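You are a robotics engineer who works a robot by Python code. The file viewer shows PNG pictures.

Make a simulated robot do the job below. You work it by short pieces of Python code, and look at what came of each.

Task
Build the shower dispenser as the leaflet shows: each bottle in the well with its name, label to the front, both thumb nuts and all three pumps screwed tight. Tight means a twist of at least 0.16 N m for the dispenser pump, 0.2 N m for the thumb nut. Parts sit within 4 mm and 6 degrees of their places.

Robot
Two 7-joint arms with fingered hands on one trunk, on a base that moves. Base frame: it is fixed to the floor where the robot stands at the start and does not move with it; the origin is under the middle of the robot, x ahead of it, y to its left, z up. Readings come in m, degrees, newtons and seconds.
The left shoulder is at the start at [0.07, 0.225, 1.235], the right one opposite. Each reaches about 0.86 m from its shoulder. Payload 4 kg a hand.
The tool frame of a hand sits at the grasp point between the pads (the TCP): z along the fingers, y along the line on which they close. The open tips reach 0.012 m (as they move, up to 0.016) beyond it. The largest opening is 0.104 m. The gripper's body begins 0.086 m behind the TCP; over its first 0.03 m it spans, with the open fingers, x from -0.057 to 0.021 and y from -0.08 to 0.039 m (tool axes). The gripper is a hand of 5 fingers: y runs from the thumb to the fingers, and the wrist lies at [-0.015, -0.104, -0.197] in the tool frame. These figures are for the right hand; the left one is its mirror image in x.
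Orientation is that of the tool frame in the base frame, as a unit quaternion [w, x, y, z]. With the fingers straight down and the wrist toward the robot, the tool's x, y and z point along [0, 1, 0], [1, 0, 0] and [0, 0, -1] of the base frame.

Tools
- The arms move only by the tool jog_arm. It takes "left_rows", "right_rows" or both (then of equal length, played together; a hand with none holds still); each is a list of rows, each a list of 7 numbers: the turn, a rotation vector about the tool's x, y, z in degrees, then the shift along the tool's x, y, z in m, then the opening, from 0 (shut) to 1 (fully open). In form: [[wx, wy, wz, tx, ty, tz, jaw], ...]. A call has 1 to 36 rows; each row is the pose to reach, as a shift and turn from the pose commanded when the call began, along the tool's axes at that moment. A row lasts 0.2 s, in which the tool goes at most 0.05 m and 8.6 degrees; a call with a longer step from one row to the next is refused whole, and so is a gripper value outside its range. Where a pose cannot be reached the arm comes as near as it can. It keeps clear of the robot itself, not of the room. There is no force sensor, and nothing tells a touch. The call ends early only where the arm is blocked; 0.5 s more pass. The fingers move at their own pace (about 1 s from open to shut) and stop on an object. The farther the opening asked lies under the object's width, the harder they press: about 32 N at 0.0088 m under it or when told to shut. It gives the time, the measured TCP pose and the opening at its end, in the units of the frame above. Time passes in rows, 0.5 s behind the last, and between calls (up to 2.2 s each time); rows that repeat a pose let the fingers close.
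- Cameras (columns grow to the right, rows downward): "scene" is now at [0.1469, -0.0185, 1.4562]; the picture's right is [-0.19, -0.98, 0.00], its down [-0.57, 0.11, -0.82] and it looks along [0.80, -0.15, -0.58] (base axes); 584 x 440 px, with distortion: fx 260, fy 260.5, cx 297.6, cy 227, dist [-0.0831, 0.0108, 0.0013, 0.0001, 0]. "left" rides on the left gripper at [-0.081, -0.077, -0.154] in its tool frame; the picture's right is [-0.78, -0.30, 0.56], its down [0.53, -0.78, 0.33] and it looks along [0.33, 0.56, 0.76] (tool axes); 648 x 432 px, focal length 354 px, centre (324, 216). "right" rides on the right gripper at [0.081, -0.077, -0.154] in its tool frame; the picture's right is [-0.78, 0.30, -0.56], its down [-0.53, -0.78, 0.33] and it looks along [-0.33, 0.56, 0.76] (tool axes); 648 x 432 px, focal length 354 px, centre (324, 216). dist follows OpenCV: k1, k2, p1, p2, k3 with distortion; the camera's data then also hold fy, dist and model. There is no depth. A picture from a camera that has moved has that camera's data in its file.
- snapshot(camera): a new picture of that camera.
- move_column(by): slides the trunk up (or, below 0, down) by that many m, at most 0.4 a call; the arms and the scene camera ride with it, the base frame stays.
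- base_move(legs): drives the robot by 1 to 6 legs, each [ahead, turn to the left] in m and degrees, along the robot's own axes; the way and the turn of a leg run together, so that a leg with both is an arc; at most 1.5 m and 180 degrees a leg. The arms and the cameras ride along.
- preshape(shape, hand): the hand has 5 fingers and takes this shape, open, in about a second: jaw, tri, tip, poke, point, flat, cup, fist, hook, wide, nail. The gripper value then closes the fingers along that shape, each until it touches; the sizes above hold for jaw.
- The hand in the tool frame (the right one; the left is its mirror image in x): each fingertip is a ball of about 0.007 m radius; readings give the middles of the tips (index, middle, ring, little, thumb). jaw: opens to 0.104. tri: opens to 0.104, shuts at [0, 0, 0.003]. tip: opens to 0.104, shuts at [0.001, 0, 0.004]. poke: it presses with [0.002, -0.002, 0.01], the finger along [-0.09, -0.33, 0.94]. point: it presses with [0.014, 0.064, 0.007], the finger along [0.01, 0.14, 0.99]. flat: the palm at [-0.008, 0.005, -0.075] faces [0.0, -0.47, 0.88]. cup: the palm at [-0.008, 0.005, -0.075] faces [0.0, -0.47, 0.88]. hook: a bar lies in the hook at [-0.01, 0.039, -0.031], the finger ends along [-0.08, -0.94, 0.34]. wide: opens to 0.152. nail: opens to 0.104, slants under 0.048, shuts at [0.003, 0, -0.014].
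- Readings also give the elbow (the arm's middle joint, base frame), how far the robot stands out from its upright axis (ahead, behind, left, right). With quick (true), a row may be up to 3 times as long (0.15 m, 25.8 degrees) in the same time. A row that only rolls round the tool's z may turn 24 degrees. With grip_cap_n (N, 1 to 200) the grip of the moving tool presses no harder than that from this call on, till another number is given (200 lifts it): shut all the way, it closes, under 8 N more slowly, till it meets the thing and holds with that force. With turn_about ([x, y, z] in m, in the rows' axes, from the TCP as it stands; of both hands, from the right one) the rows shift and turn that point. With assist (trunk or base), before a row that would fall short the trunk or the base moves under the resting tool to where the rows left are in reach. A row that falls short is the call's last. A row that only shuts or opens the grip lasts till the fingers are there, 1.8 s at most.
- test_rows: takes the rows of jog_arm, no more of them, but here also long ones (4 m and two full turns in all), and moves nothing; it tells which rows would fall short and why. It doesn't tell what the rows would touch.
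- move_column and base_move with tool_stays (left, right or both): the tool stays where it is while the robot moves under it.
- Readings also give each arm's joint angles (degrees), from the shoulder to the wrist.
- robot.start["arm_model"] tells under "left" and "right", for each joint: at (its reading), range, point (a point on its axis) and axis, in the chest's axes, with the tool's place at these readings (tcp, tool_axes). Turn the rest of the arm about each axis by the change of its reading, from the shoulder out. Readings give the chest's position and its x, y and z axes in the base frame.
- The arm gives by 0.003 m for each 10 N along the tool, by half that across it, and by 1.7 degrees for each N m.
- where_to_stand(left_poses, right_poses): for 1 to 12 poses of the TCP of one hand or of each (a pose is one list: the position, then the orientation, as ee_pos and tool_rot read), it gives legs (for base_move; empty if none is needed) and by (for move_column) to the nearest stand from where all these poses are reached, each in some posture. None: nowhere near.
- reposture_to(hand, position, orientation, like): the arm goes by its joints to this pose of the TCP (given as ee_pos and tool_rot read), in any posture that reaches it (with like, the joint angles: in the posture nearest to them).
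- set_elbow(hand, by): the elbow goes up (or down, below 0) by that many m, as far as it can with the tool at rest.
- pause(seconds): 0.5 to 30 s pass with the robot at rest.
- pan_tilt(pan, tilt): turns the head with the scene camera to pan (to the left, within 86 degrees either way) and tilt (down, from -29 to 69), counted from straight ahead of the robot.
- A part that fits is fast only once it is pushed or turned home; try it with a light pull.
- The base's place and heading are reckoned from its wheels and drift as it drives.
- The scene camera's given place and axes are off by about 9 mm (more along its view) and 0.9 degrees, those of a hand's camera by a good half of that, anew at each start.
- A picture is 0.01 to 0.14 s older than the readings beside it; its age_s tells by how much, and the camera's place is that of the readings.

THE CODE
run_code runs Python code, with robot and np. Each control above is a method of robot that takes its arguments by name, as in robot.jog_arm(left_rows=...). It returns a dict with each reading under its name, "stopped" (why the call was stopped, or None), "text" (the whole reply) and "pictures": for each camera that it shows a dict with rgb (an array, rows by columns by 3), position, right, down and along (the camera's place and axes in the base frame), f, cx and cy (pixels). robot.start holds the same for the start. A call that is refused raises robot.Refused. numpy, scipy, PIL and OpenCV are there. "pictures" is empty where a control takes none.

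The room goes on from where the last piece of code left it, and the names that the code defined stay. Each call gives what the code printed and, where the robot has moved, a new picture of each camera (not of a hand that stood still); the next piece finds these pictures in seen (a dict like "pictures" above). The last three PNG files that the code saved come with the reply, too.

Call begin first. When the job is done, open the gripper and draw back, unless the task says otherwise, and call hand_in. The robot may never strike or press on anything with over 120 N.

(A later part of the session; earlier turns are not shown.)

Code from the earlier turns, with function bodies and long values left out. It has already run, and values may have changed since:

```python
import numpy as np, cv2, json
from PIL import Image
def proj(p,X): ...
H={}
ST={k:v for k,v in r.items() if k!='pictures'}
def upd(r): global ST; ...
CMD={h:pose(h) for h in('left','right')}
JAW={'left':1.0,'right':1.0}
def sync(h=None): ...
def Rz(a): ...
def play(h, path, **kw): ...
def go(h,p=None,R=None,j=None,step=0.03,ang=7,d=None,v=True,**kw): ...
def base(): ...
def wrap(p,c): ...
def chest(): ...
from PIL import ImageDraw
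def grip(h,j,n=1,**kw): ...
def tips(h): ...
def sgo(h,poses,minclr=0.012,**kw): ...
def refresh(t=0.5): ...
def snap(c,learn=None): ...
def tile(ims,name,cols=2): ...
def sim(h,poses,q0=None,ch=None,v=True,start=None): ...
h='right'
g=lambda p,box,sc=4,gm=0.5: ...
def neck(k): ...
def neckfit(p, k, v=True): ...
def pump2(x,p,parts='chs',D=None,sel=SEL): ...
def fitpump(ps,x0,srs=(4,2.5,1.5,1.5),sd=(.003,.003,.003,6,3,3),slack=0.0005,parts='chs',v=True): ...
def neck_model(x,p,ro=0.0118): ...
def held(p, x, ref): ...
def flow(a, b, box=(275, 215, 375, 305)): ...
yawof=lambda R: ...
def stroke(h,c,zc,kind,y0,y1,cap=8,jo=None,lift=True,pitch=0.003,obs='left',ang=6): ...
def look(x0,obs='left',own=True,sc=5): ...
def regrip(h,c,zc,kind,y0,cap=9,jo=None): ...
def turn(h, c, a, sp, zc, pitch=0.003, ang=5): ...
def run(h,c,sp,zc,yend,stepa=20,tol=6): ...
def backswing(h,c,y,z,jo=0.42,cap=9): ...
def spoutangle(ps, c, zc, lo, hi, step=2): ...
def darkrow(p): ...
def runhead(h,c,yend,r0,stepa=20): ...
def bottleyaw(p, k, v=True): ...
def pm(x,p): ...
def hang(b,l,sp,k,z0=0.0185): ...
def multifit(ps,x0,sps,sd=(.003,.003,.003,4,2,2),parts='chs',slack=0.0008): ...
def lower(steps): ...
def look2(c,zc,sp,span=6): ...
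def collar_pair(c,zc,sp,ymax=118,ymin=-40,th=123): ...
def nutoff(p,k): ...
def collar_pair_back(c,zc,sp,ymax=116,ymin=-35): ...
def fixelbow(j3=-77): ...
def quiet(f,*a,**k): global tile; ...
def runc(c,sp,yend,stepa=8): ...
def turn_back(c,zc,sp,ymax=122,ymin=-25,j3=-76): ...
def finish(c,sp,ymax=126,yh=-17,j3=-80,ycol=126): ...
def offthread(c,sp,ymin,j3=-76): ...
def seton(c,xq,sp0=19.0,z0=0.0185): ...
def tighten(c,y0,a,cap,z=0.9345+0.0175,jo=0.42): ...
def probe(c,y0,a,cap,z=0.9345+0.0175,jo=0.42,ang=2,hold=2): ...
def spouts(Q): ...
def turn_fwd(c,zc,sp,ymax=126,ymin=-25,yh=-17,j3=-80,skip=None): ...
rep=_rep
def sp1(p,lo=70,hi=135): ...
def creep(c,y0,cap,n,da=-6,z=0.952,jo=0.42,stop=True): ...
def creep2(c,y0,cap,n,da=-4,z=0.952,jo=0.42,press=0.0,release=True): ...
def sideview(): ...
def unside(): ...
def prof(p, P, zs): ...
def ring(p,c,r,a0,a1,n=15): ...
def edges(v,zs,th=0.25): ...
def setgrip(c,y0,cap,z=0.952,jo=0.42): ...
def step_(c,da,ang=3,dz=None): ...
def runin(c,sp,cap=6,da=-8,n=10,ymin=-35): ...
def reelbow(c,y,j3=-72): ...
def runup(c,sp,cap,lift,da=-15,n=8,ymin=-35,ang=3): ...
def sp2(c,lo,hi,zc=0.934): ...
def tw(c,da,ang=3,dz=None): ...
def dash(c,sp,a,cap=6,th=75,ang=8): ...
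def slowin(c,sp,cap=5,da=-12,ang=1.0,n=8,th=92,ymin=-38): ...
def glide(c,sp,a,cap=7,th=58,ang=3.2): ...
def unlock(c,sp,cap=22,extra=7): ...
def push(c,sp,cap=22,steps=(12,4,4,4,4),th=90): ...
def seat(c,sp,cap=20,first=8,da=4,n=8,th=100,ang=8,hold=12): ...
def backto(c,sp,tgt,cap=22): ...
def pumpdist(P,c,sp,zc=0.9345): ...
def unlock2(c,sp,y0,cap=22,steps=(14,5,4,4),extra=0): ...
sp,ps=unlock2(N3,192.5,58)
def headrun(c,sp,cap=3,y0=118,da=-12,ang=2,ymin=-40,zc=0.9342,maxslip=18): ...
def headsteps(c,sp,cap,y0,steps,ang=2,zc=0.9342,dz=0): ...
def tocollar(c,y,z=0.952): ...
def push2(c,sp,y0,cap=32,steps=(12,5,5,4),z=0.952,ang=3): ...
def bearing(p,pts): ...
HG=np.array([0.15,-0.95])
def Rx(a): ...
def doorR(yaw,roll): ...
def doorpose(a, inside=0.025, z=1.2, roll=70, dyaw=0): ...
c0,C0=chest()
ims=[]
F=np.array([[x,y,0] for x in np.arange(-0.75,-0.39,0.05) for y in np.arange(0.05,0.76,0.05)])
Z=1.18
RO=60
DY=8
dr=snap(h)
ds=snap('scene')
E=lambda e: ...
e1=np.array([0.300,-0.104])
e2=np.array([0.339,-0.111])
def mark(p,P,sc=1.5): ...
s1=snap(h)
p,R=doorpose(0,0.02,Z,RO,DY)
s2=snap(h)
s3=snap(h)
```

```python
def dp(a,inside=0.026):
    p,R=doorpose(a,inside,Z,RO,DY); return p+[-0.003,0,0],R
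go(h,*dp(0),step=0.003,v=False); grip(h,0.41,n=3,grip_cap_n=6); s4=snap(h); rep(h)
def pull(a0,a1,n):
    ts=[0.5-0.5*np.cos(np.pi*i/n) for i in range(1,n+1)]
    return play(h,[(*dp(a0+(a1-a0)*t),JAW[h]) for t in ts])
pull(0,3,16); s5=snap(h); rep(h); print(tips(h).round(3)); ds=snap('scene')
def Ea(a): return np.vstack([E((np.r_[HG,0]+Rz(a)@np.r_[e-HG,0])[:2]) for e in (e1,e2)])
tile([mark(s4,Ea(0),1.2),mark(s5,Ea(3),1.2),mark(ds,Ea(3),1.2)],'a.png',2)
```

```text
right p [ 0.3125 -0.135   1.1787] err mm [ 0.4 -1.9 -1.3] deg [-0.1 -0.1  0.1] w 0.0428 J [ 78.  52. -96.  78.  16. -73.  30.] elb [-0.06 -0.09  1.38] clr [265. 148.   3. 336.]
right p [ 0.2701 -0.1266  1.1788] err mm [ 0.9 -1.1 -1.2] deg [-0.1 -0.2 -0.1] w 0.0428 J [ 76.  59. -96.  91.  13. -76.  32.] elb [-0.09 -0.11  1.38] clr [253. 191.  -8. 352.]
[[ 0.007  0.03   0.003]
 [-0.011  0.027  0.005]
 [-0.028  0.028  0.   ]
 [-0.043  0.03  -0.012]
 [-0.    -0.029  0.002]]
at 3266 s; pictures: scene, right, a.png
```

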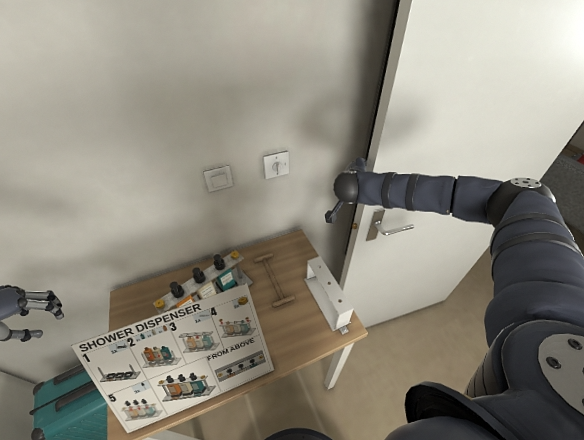

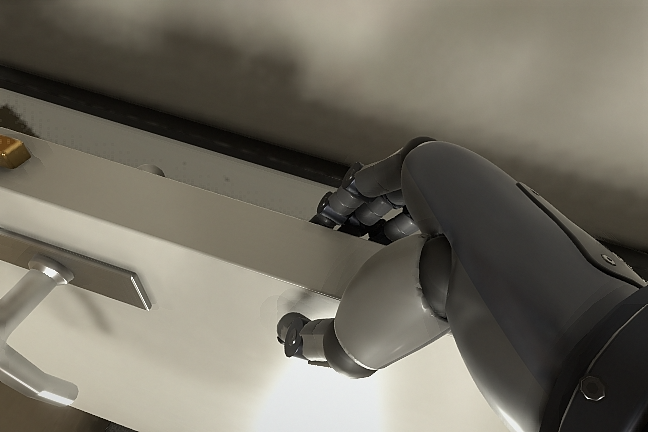

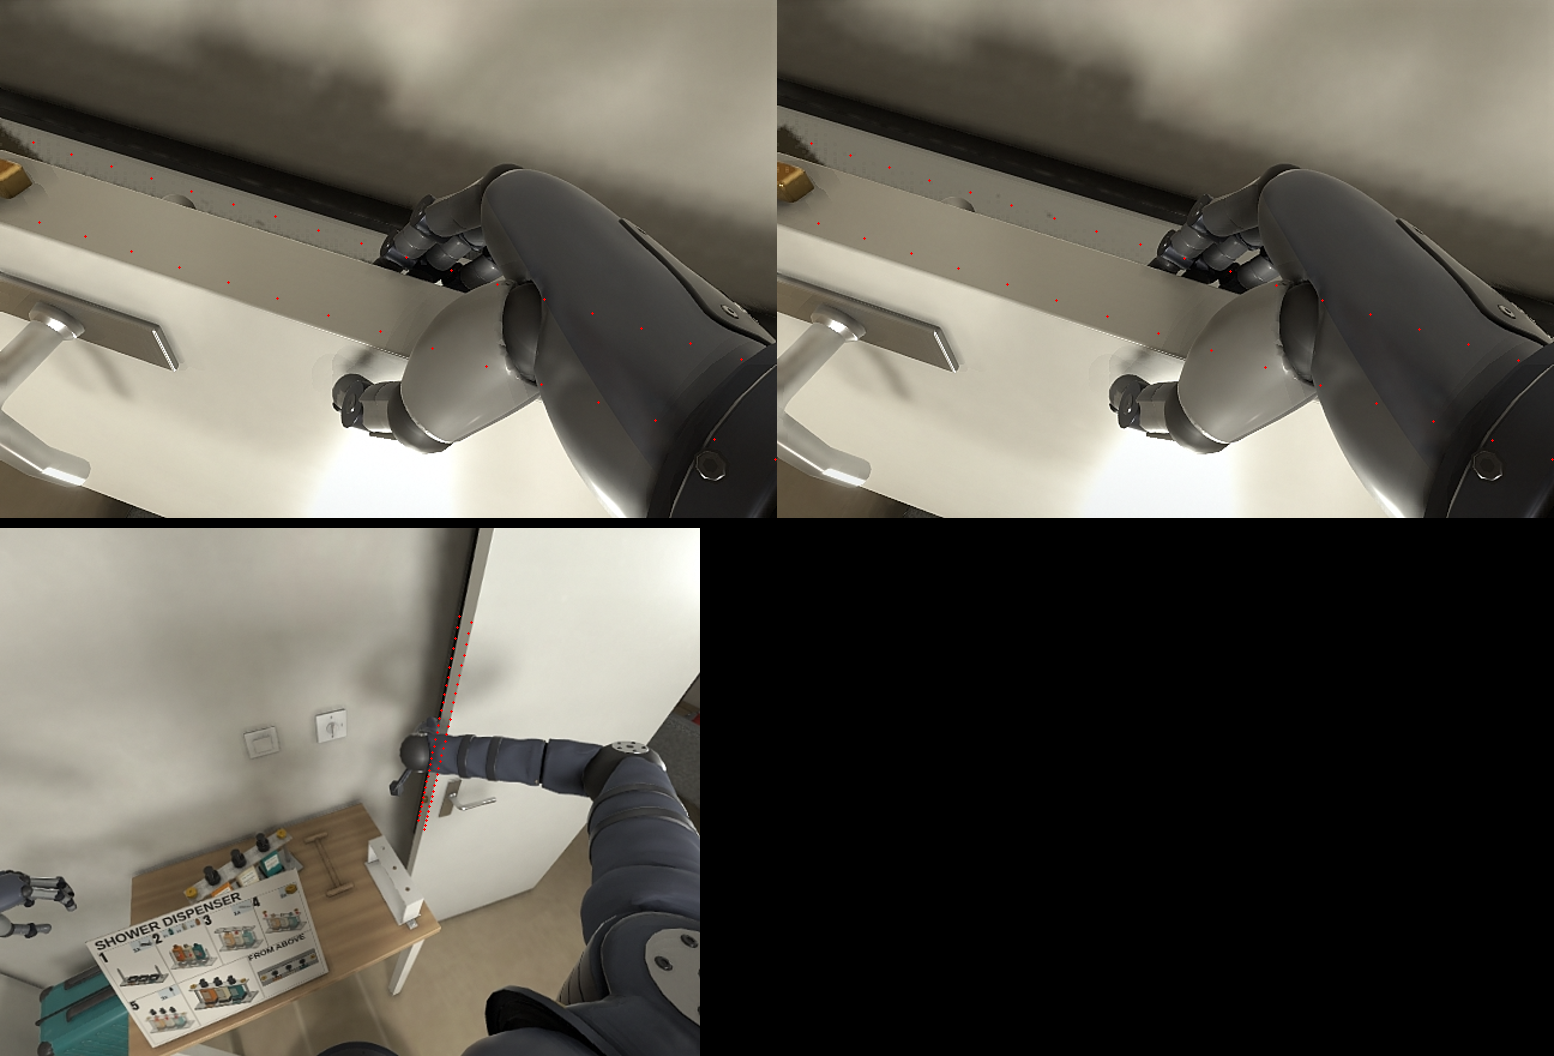

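```python
o=sim(h,[dp(7),dp(12)],v=False); print([(x[0].round(0),x[1]) for x in o])
pull(3,11.9,36); grip(h,JAW[h],n=4); s6=snap(h); rep(h); ds=snap('scene')
E0=E([0.118,-0.098])
tile([mark(s6,np.vstack([Ea(11.9)]),1.2),mark(ds,np.array([[0.118,-0.098,z] for z in np.arange(0.0,1.6,0.04)]),1.6)],'a.png',2)
```

```text
[(array([ 75.,  69., -97., 107.,   9., -78.,  34.]), np.float64(8.310707908410383e-06)), (array([ 73.,  82., -99., 123.,   3., -77.,  36.]), np.float64(5.155640381825118e-06))]
right p [ 0.141  -0.1177  1.1784] err mm [ 0.9 -1.1 -1.6] deg [ 0. -0.  0.] w 0.042 J [ 69.  81. -97. 122.   2. -77.  37.] elb [-0.21 -0.17  1.41] clr [292. 322. 107. 448.]
at 3274 s; pictures: scene, right, a.png
```

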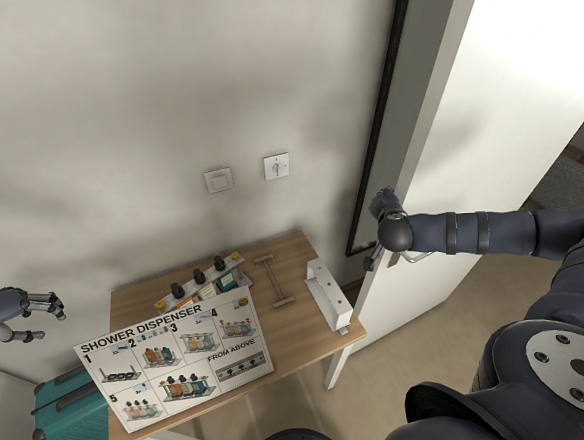

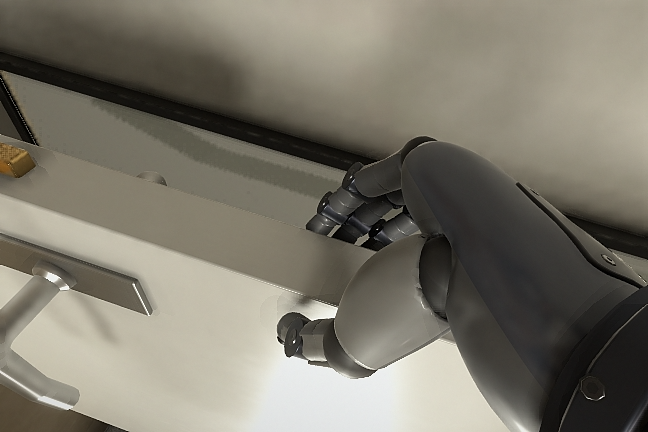

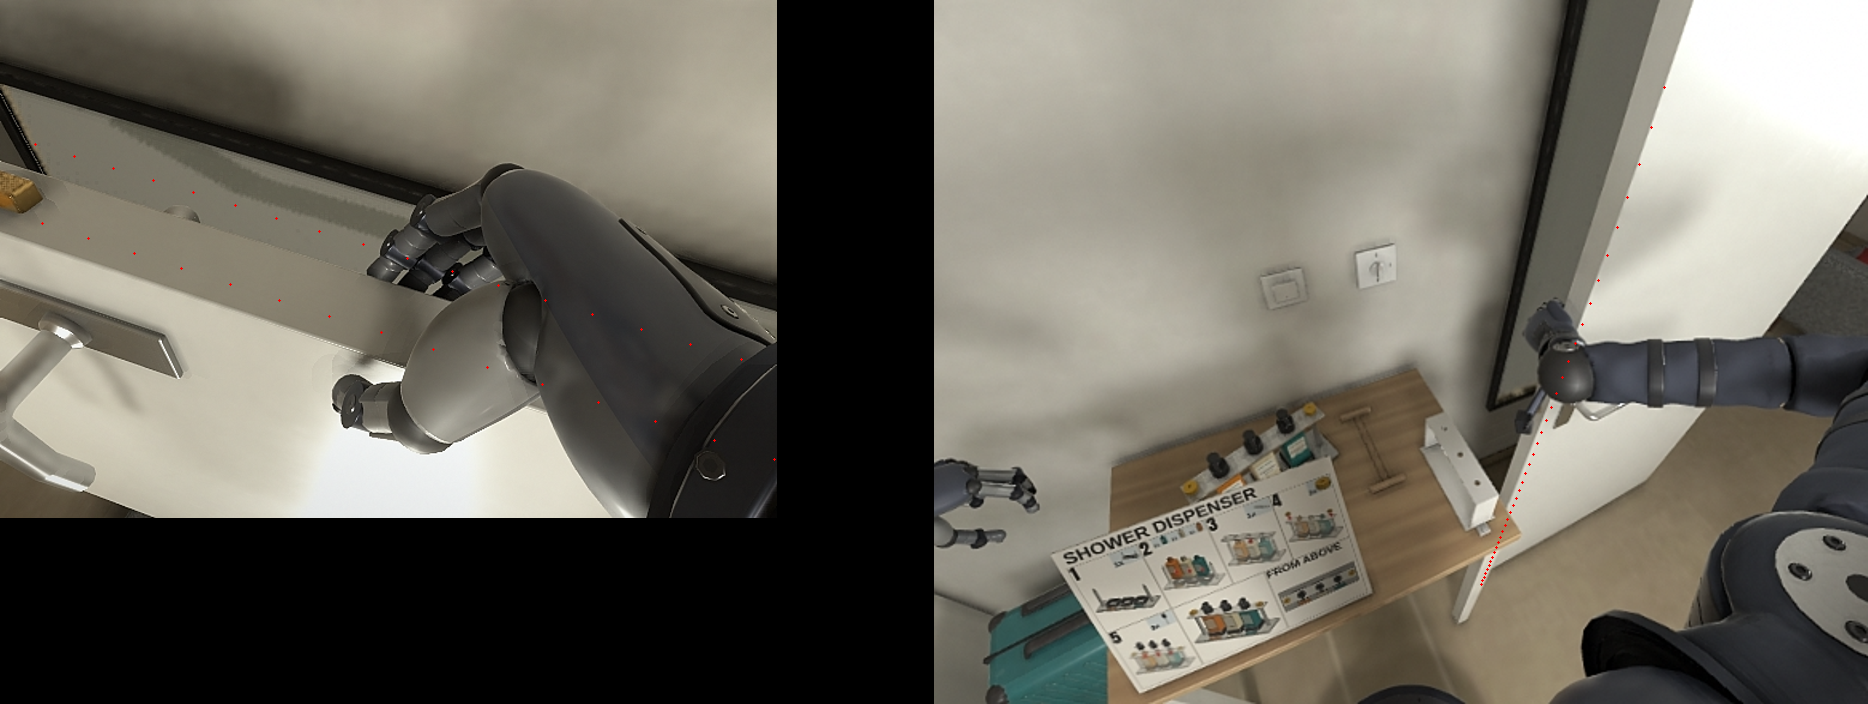

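```python
grip(h,0.6,n=2); grip(h,0.9,n=2)
go(h,*dp(11.9,-0.03),step=0.008,v=False); s7=snap(h)
go(h,*dp(11.9,-0.08),step=0.015,v=False)
sim(h,[([0.16,0.10,1.18],doorR(8,35)),([0.17,0.2,1.18],doorR(5,10))])
sgo(h,[([0.16,0.10,1.18],doorR(8,35)),([0.17,0.2,1.18],doorR(5,10))],step=0.02,ang=5)
refresh(3.0); ds=snap('scene')
tile([mark(s7,np.vstack([Ea(11.9)]),1.2),mark(ds,np.array([[0.118,-0.098,z] for z in np.arange(0.0,1.6,0.04)]),1.6)],'a.png',2)
```

```text
[0.16 0.1  1.18] q [ 74.  55. -88. 126.  28. -95.  50.] e 0.0000 elb [-0.08 -0.1   1.38] leaf/wall/door/asm [206. 267. 171. 316.]
[0.17 0.2  1.18] q [ 71.  49. -79. 122.  41. -87.  63.] e 0.0000 elb [-0.05 -0.08  1.36] leaf/wall/door/asm [140. 258. 240. 266.]
right p [0.1597 0.0981 1.1766] err mm [-0.3 -1.9 -3.4] deg [-0.2  0.2 -0.1] w 0.0922 J [ 73.  55. -88. 125.  27. -95.  50.] elb [-0.08 -0.1   1.37] clr [213. 267. 223. 317.]
right p [0.1686 0.199  1.178 ] err mm [-1.4 -1.  -2. ] deg [-0.2 -0.1 -0.1] w 0.0922 J [ 70.  49. -78. 122.  39. -87.  63.] elb [-0.05 -0.08  1.36] clr [140. 259. 285. 266.]
at 3285 s; pictures: scene, right, a.png
```

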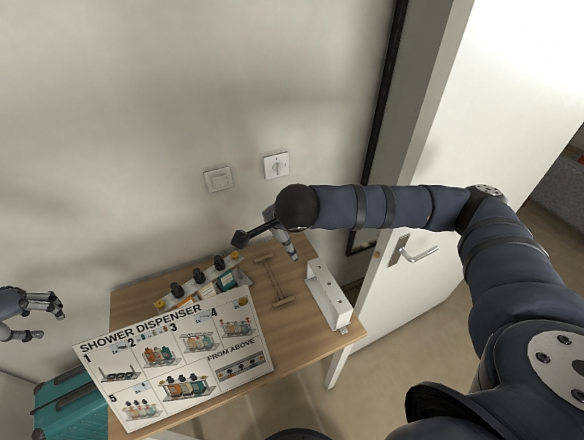

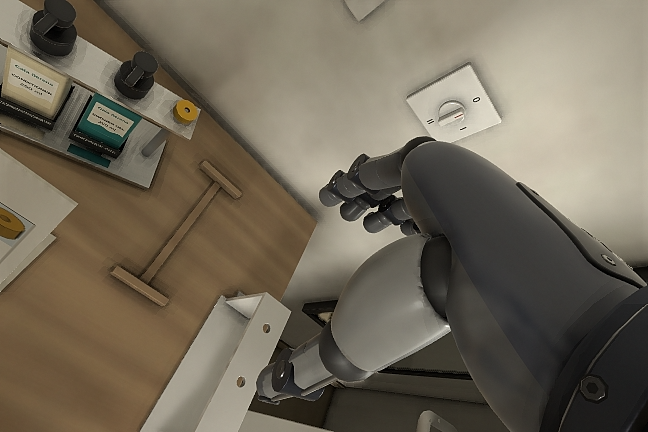

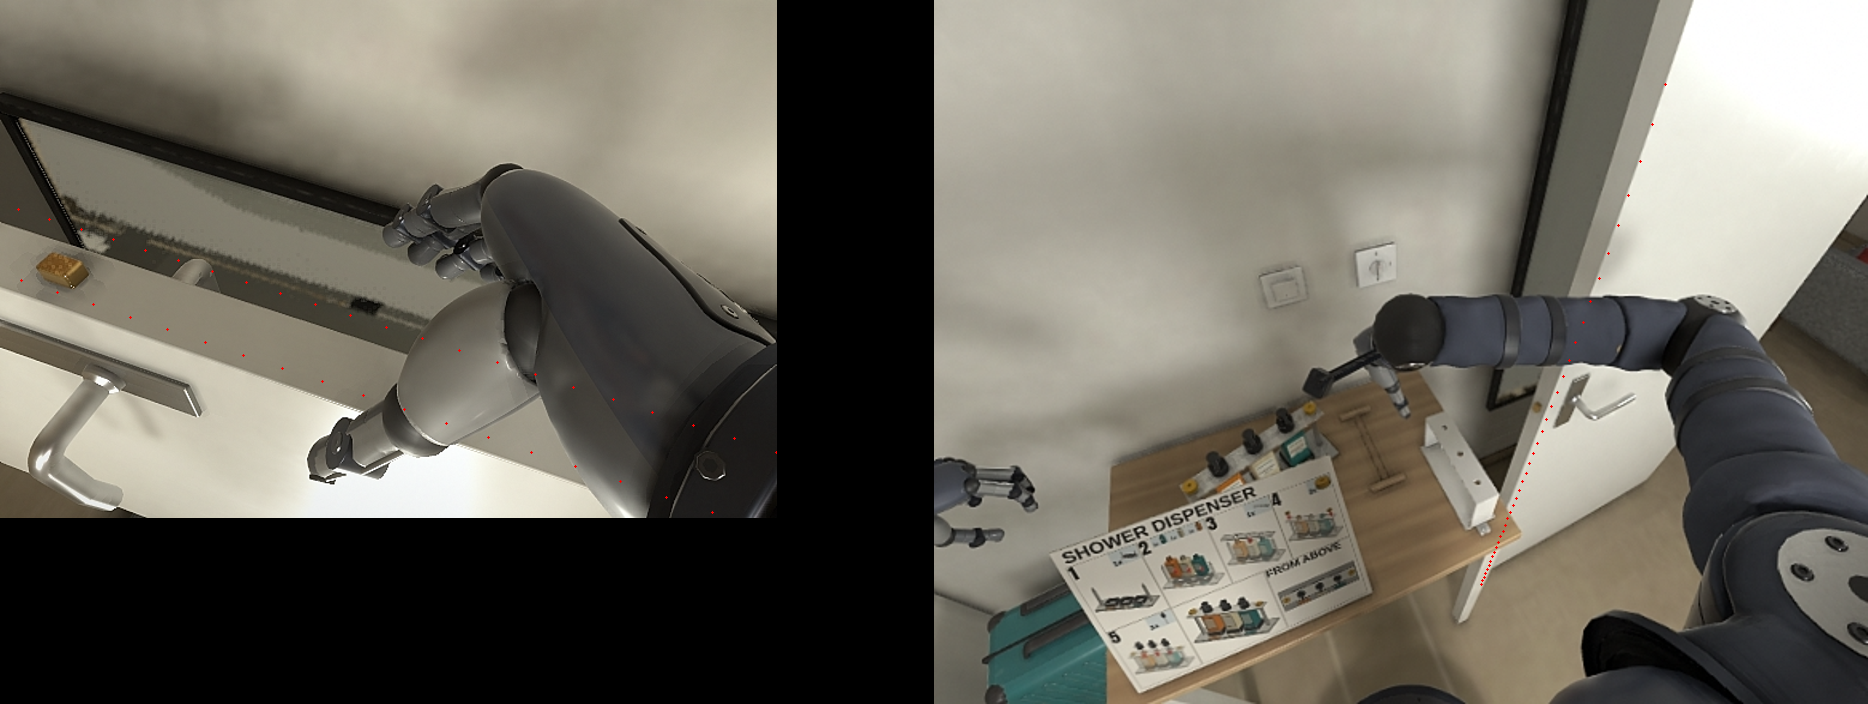

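```python
grip('left',1.0,n=2); grip(h,1.0,n=1)
upd(robot.pan_tilt(pan=0,tilt=50)); f1=snap('scene'); fl=snap('left'); fr=snap('right')
r=upd(robot.base_move(legs=[[-0.22,0]])); refresh(1.0); sync(); print(base())
upd(robot.pan_tilt(pan=-10,tilt=40)); f2=snap('scene')
print(ST['left_width'],ST['right_width'])
tile([g(ps[0],(20,110,400,432),2.2),g(f1,(150,215,340,360),4.6)],'a.png',2)
tile([g(fl,(330,60,648,432),2.0),g(fr,(0,0,300,320),2.2)],'b.png',2)
```

```text
(np.float64(-0.5666666940184163), np.float64(0.37993927583039666), np.float64(0.70000000000001))
0.1038 0.1034
at 3293 s; pictures: scene, right, left, a.png, b.png
```

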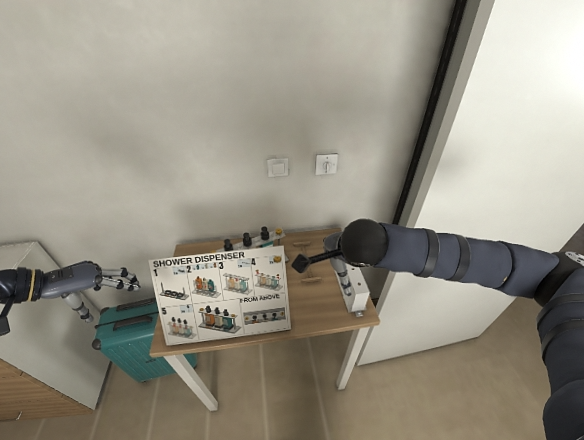

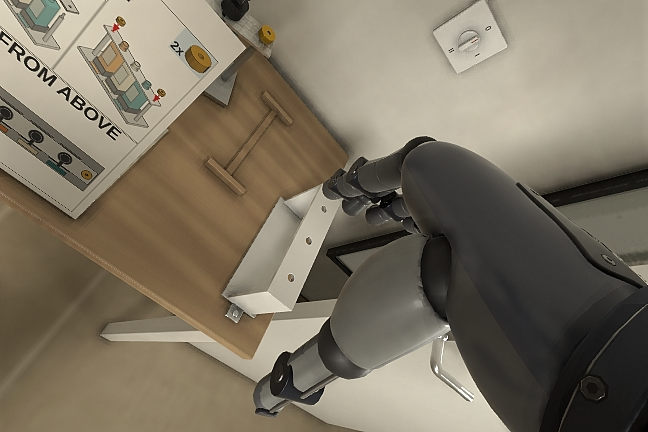

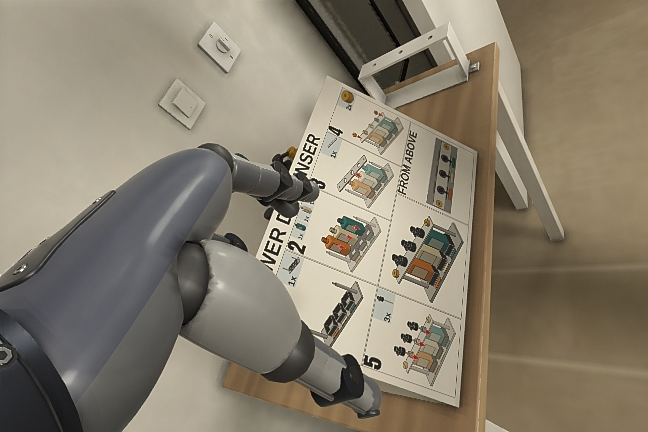

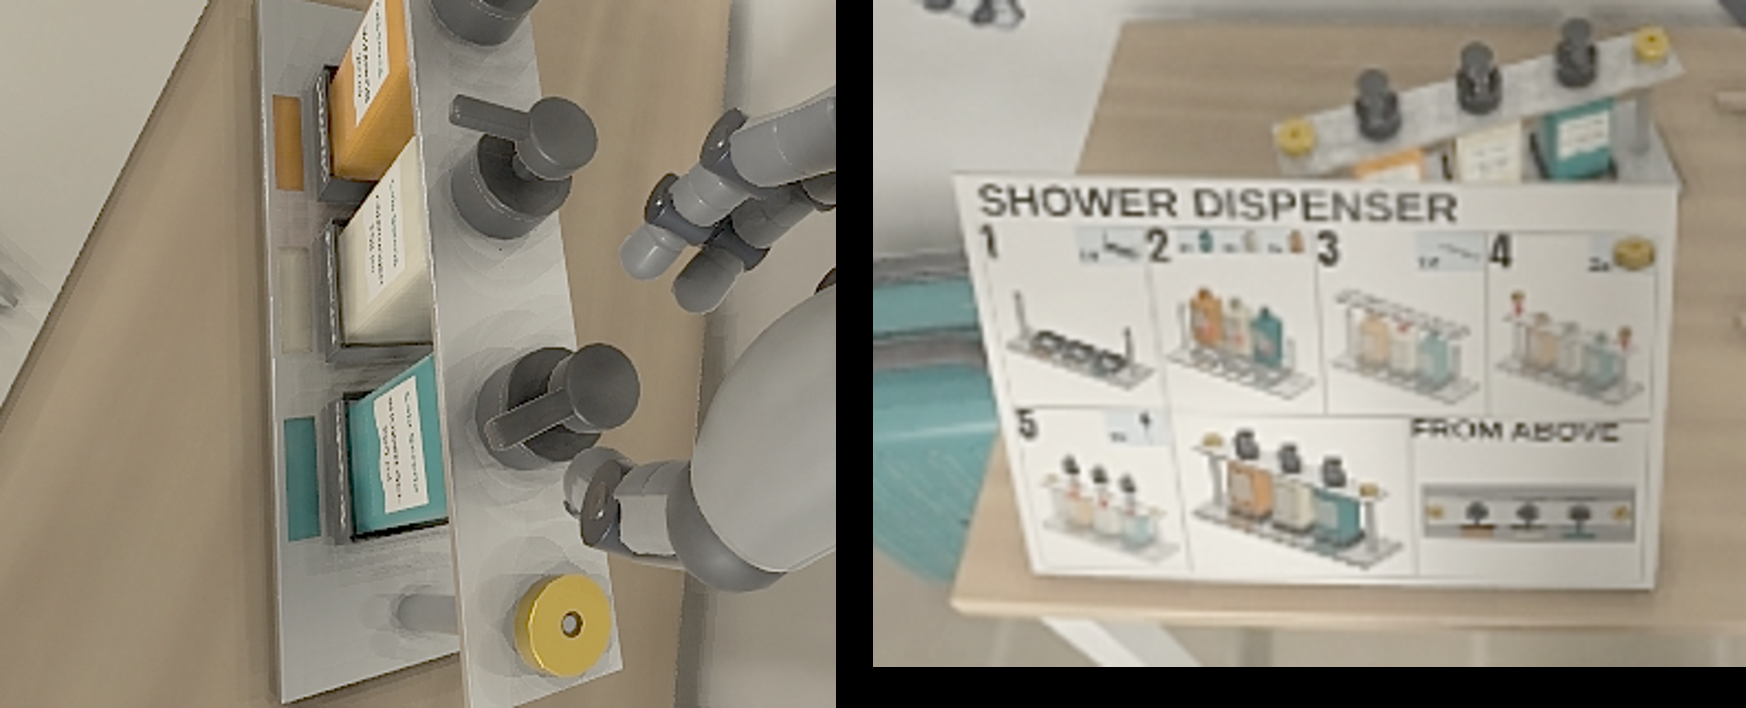

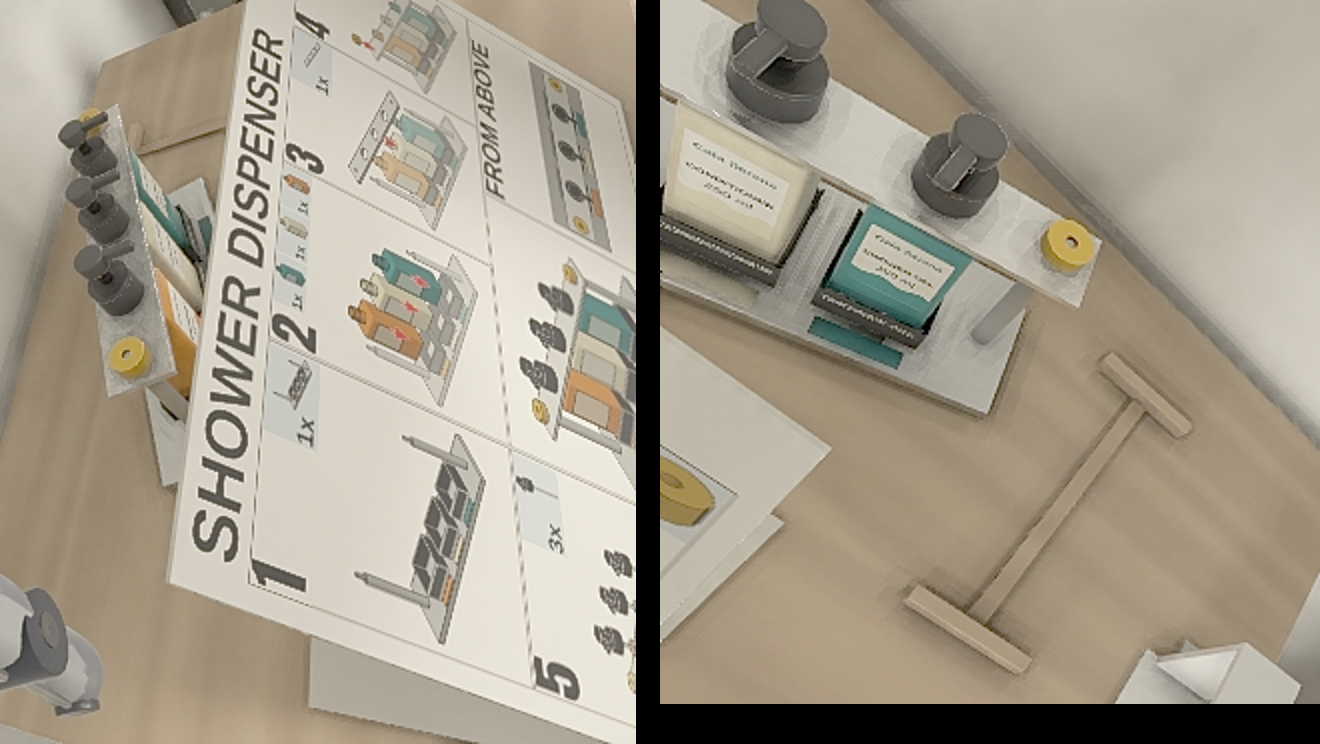

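Request:
hand_in()

```text
Handed in.
```

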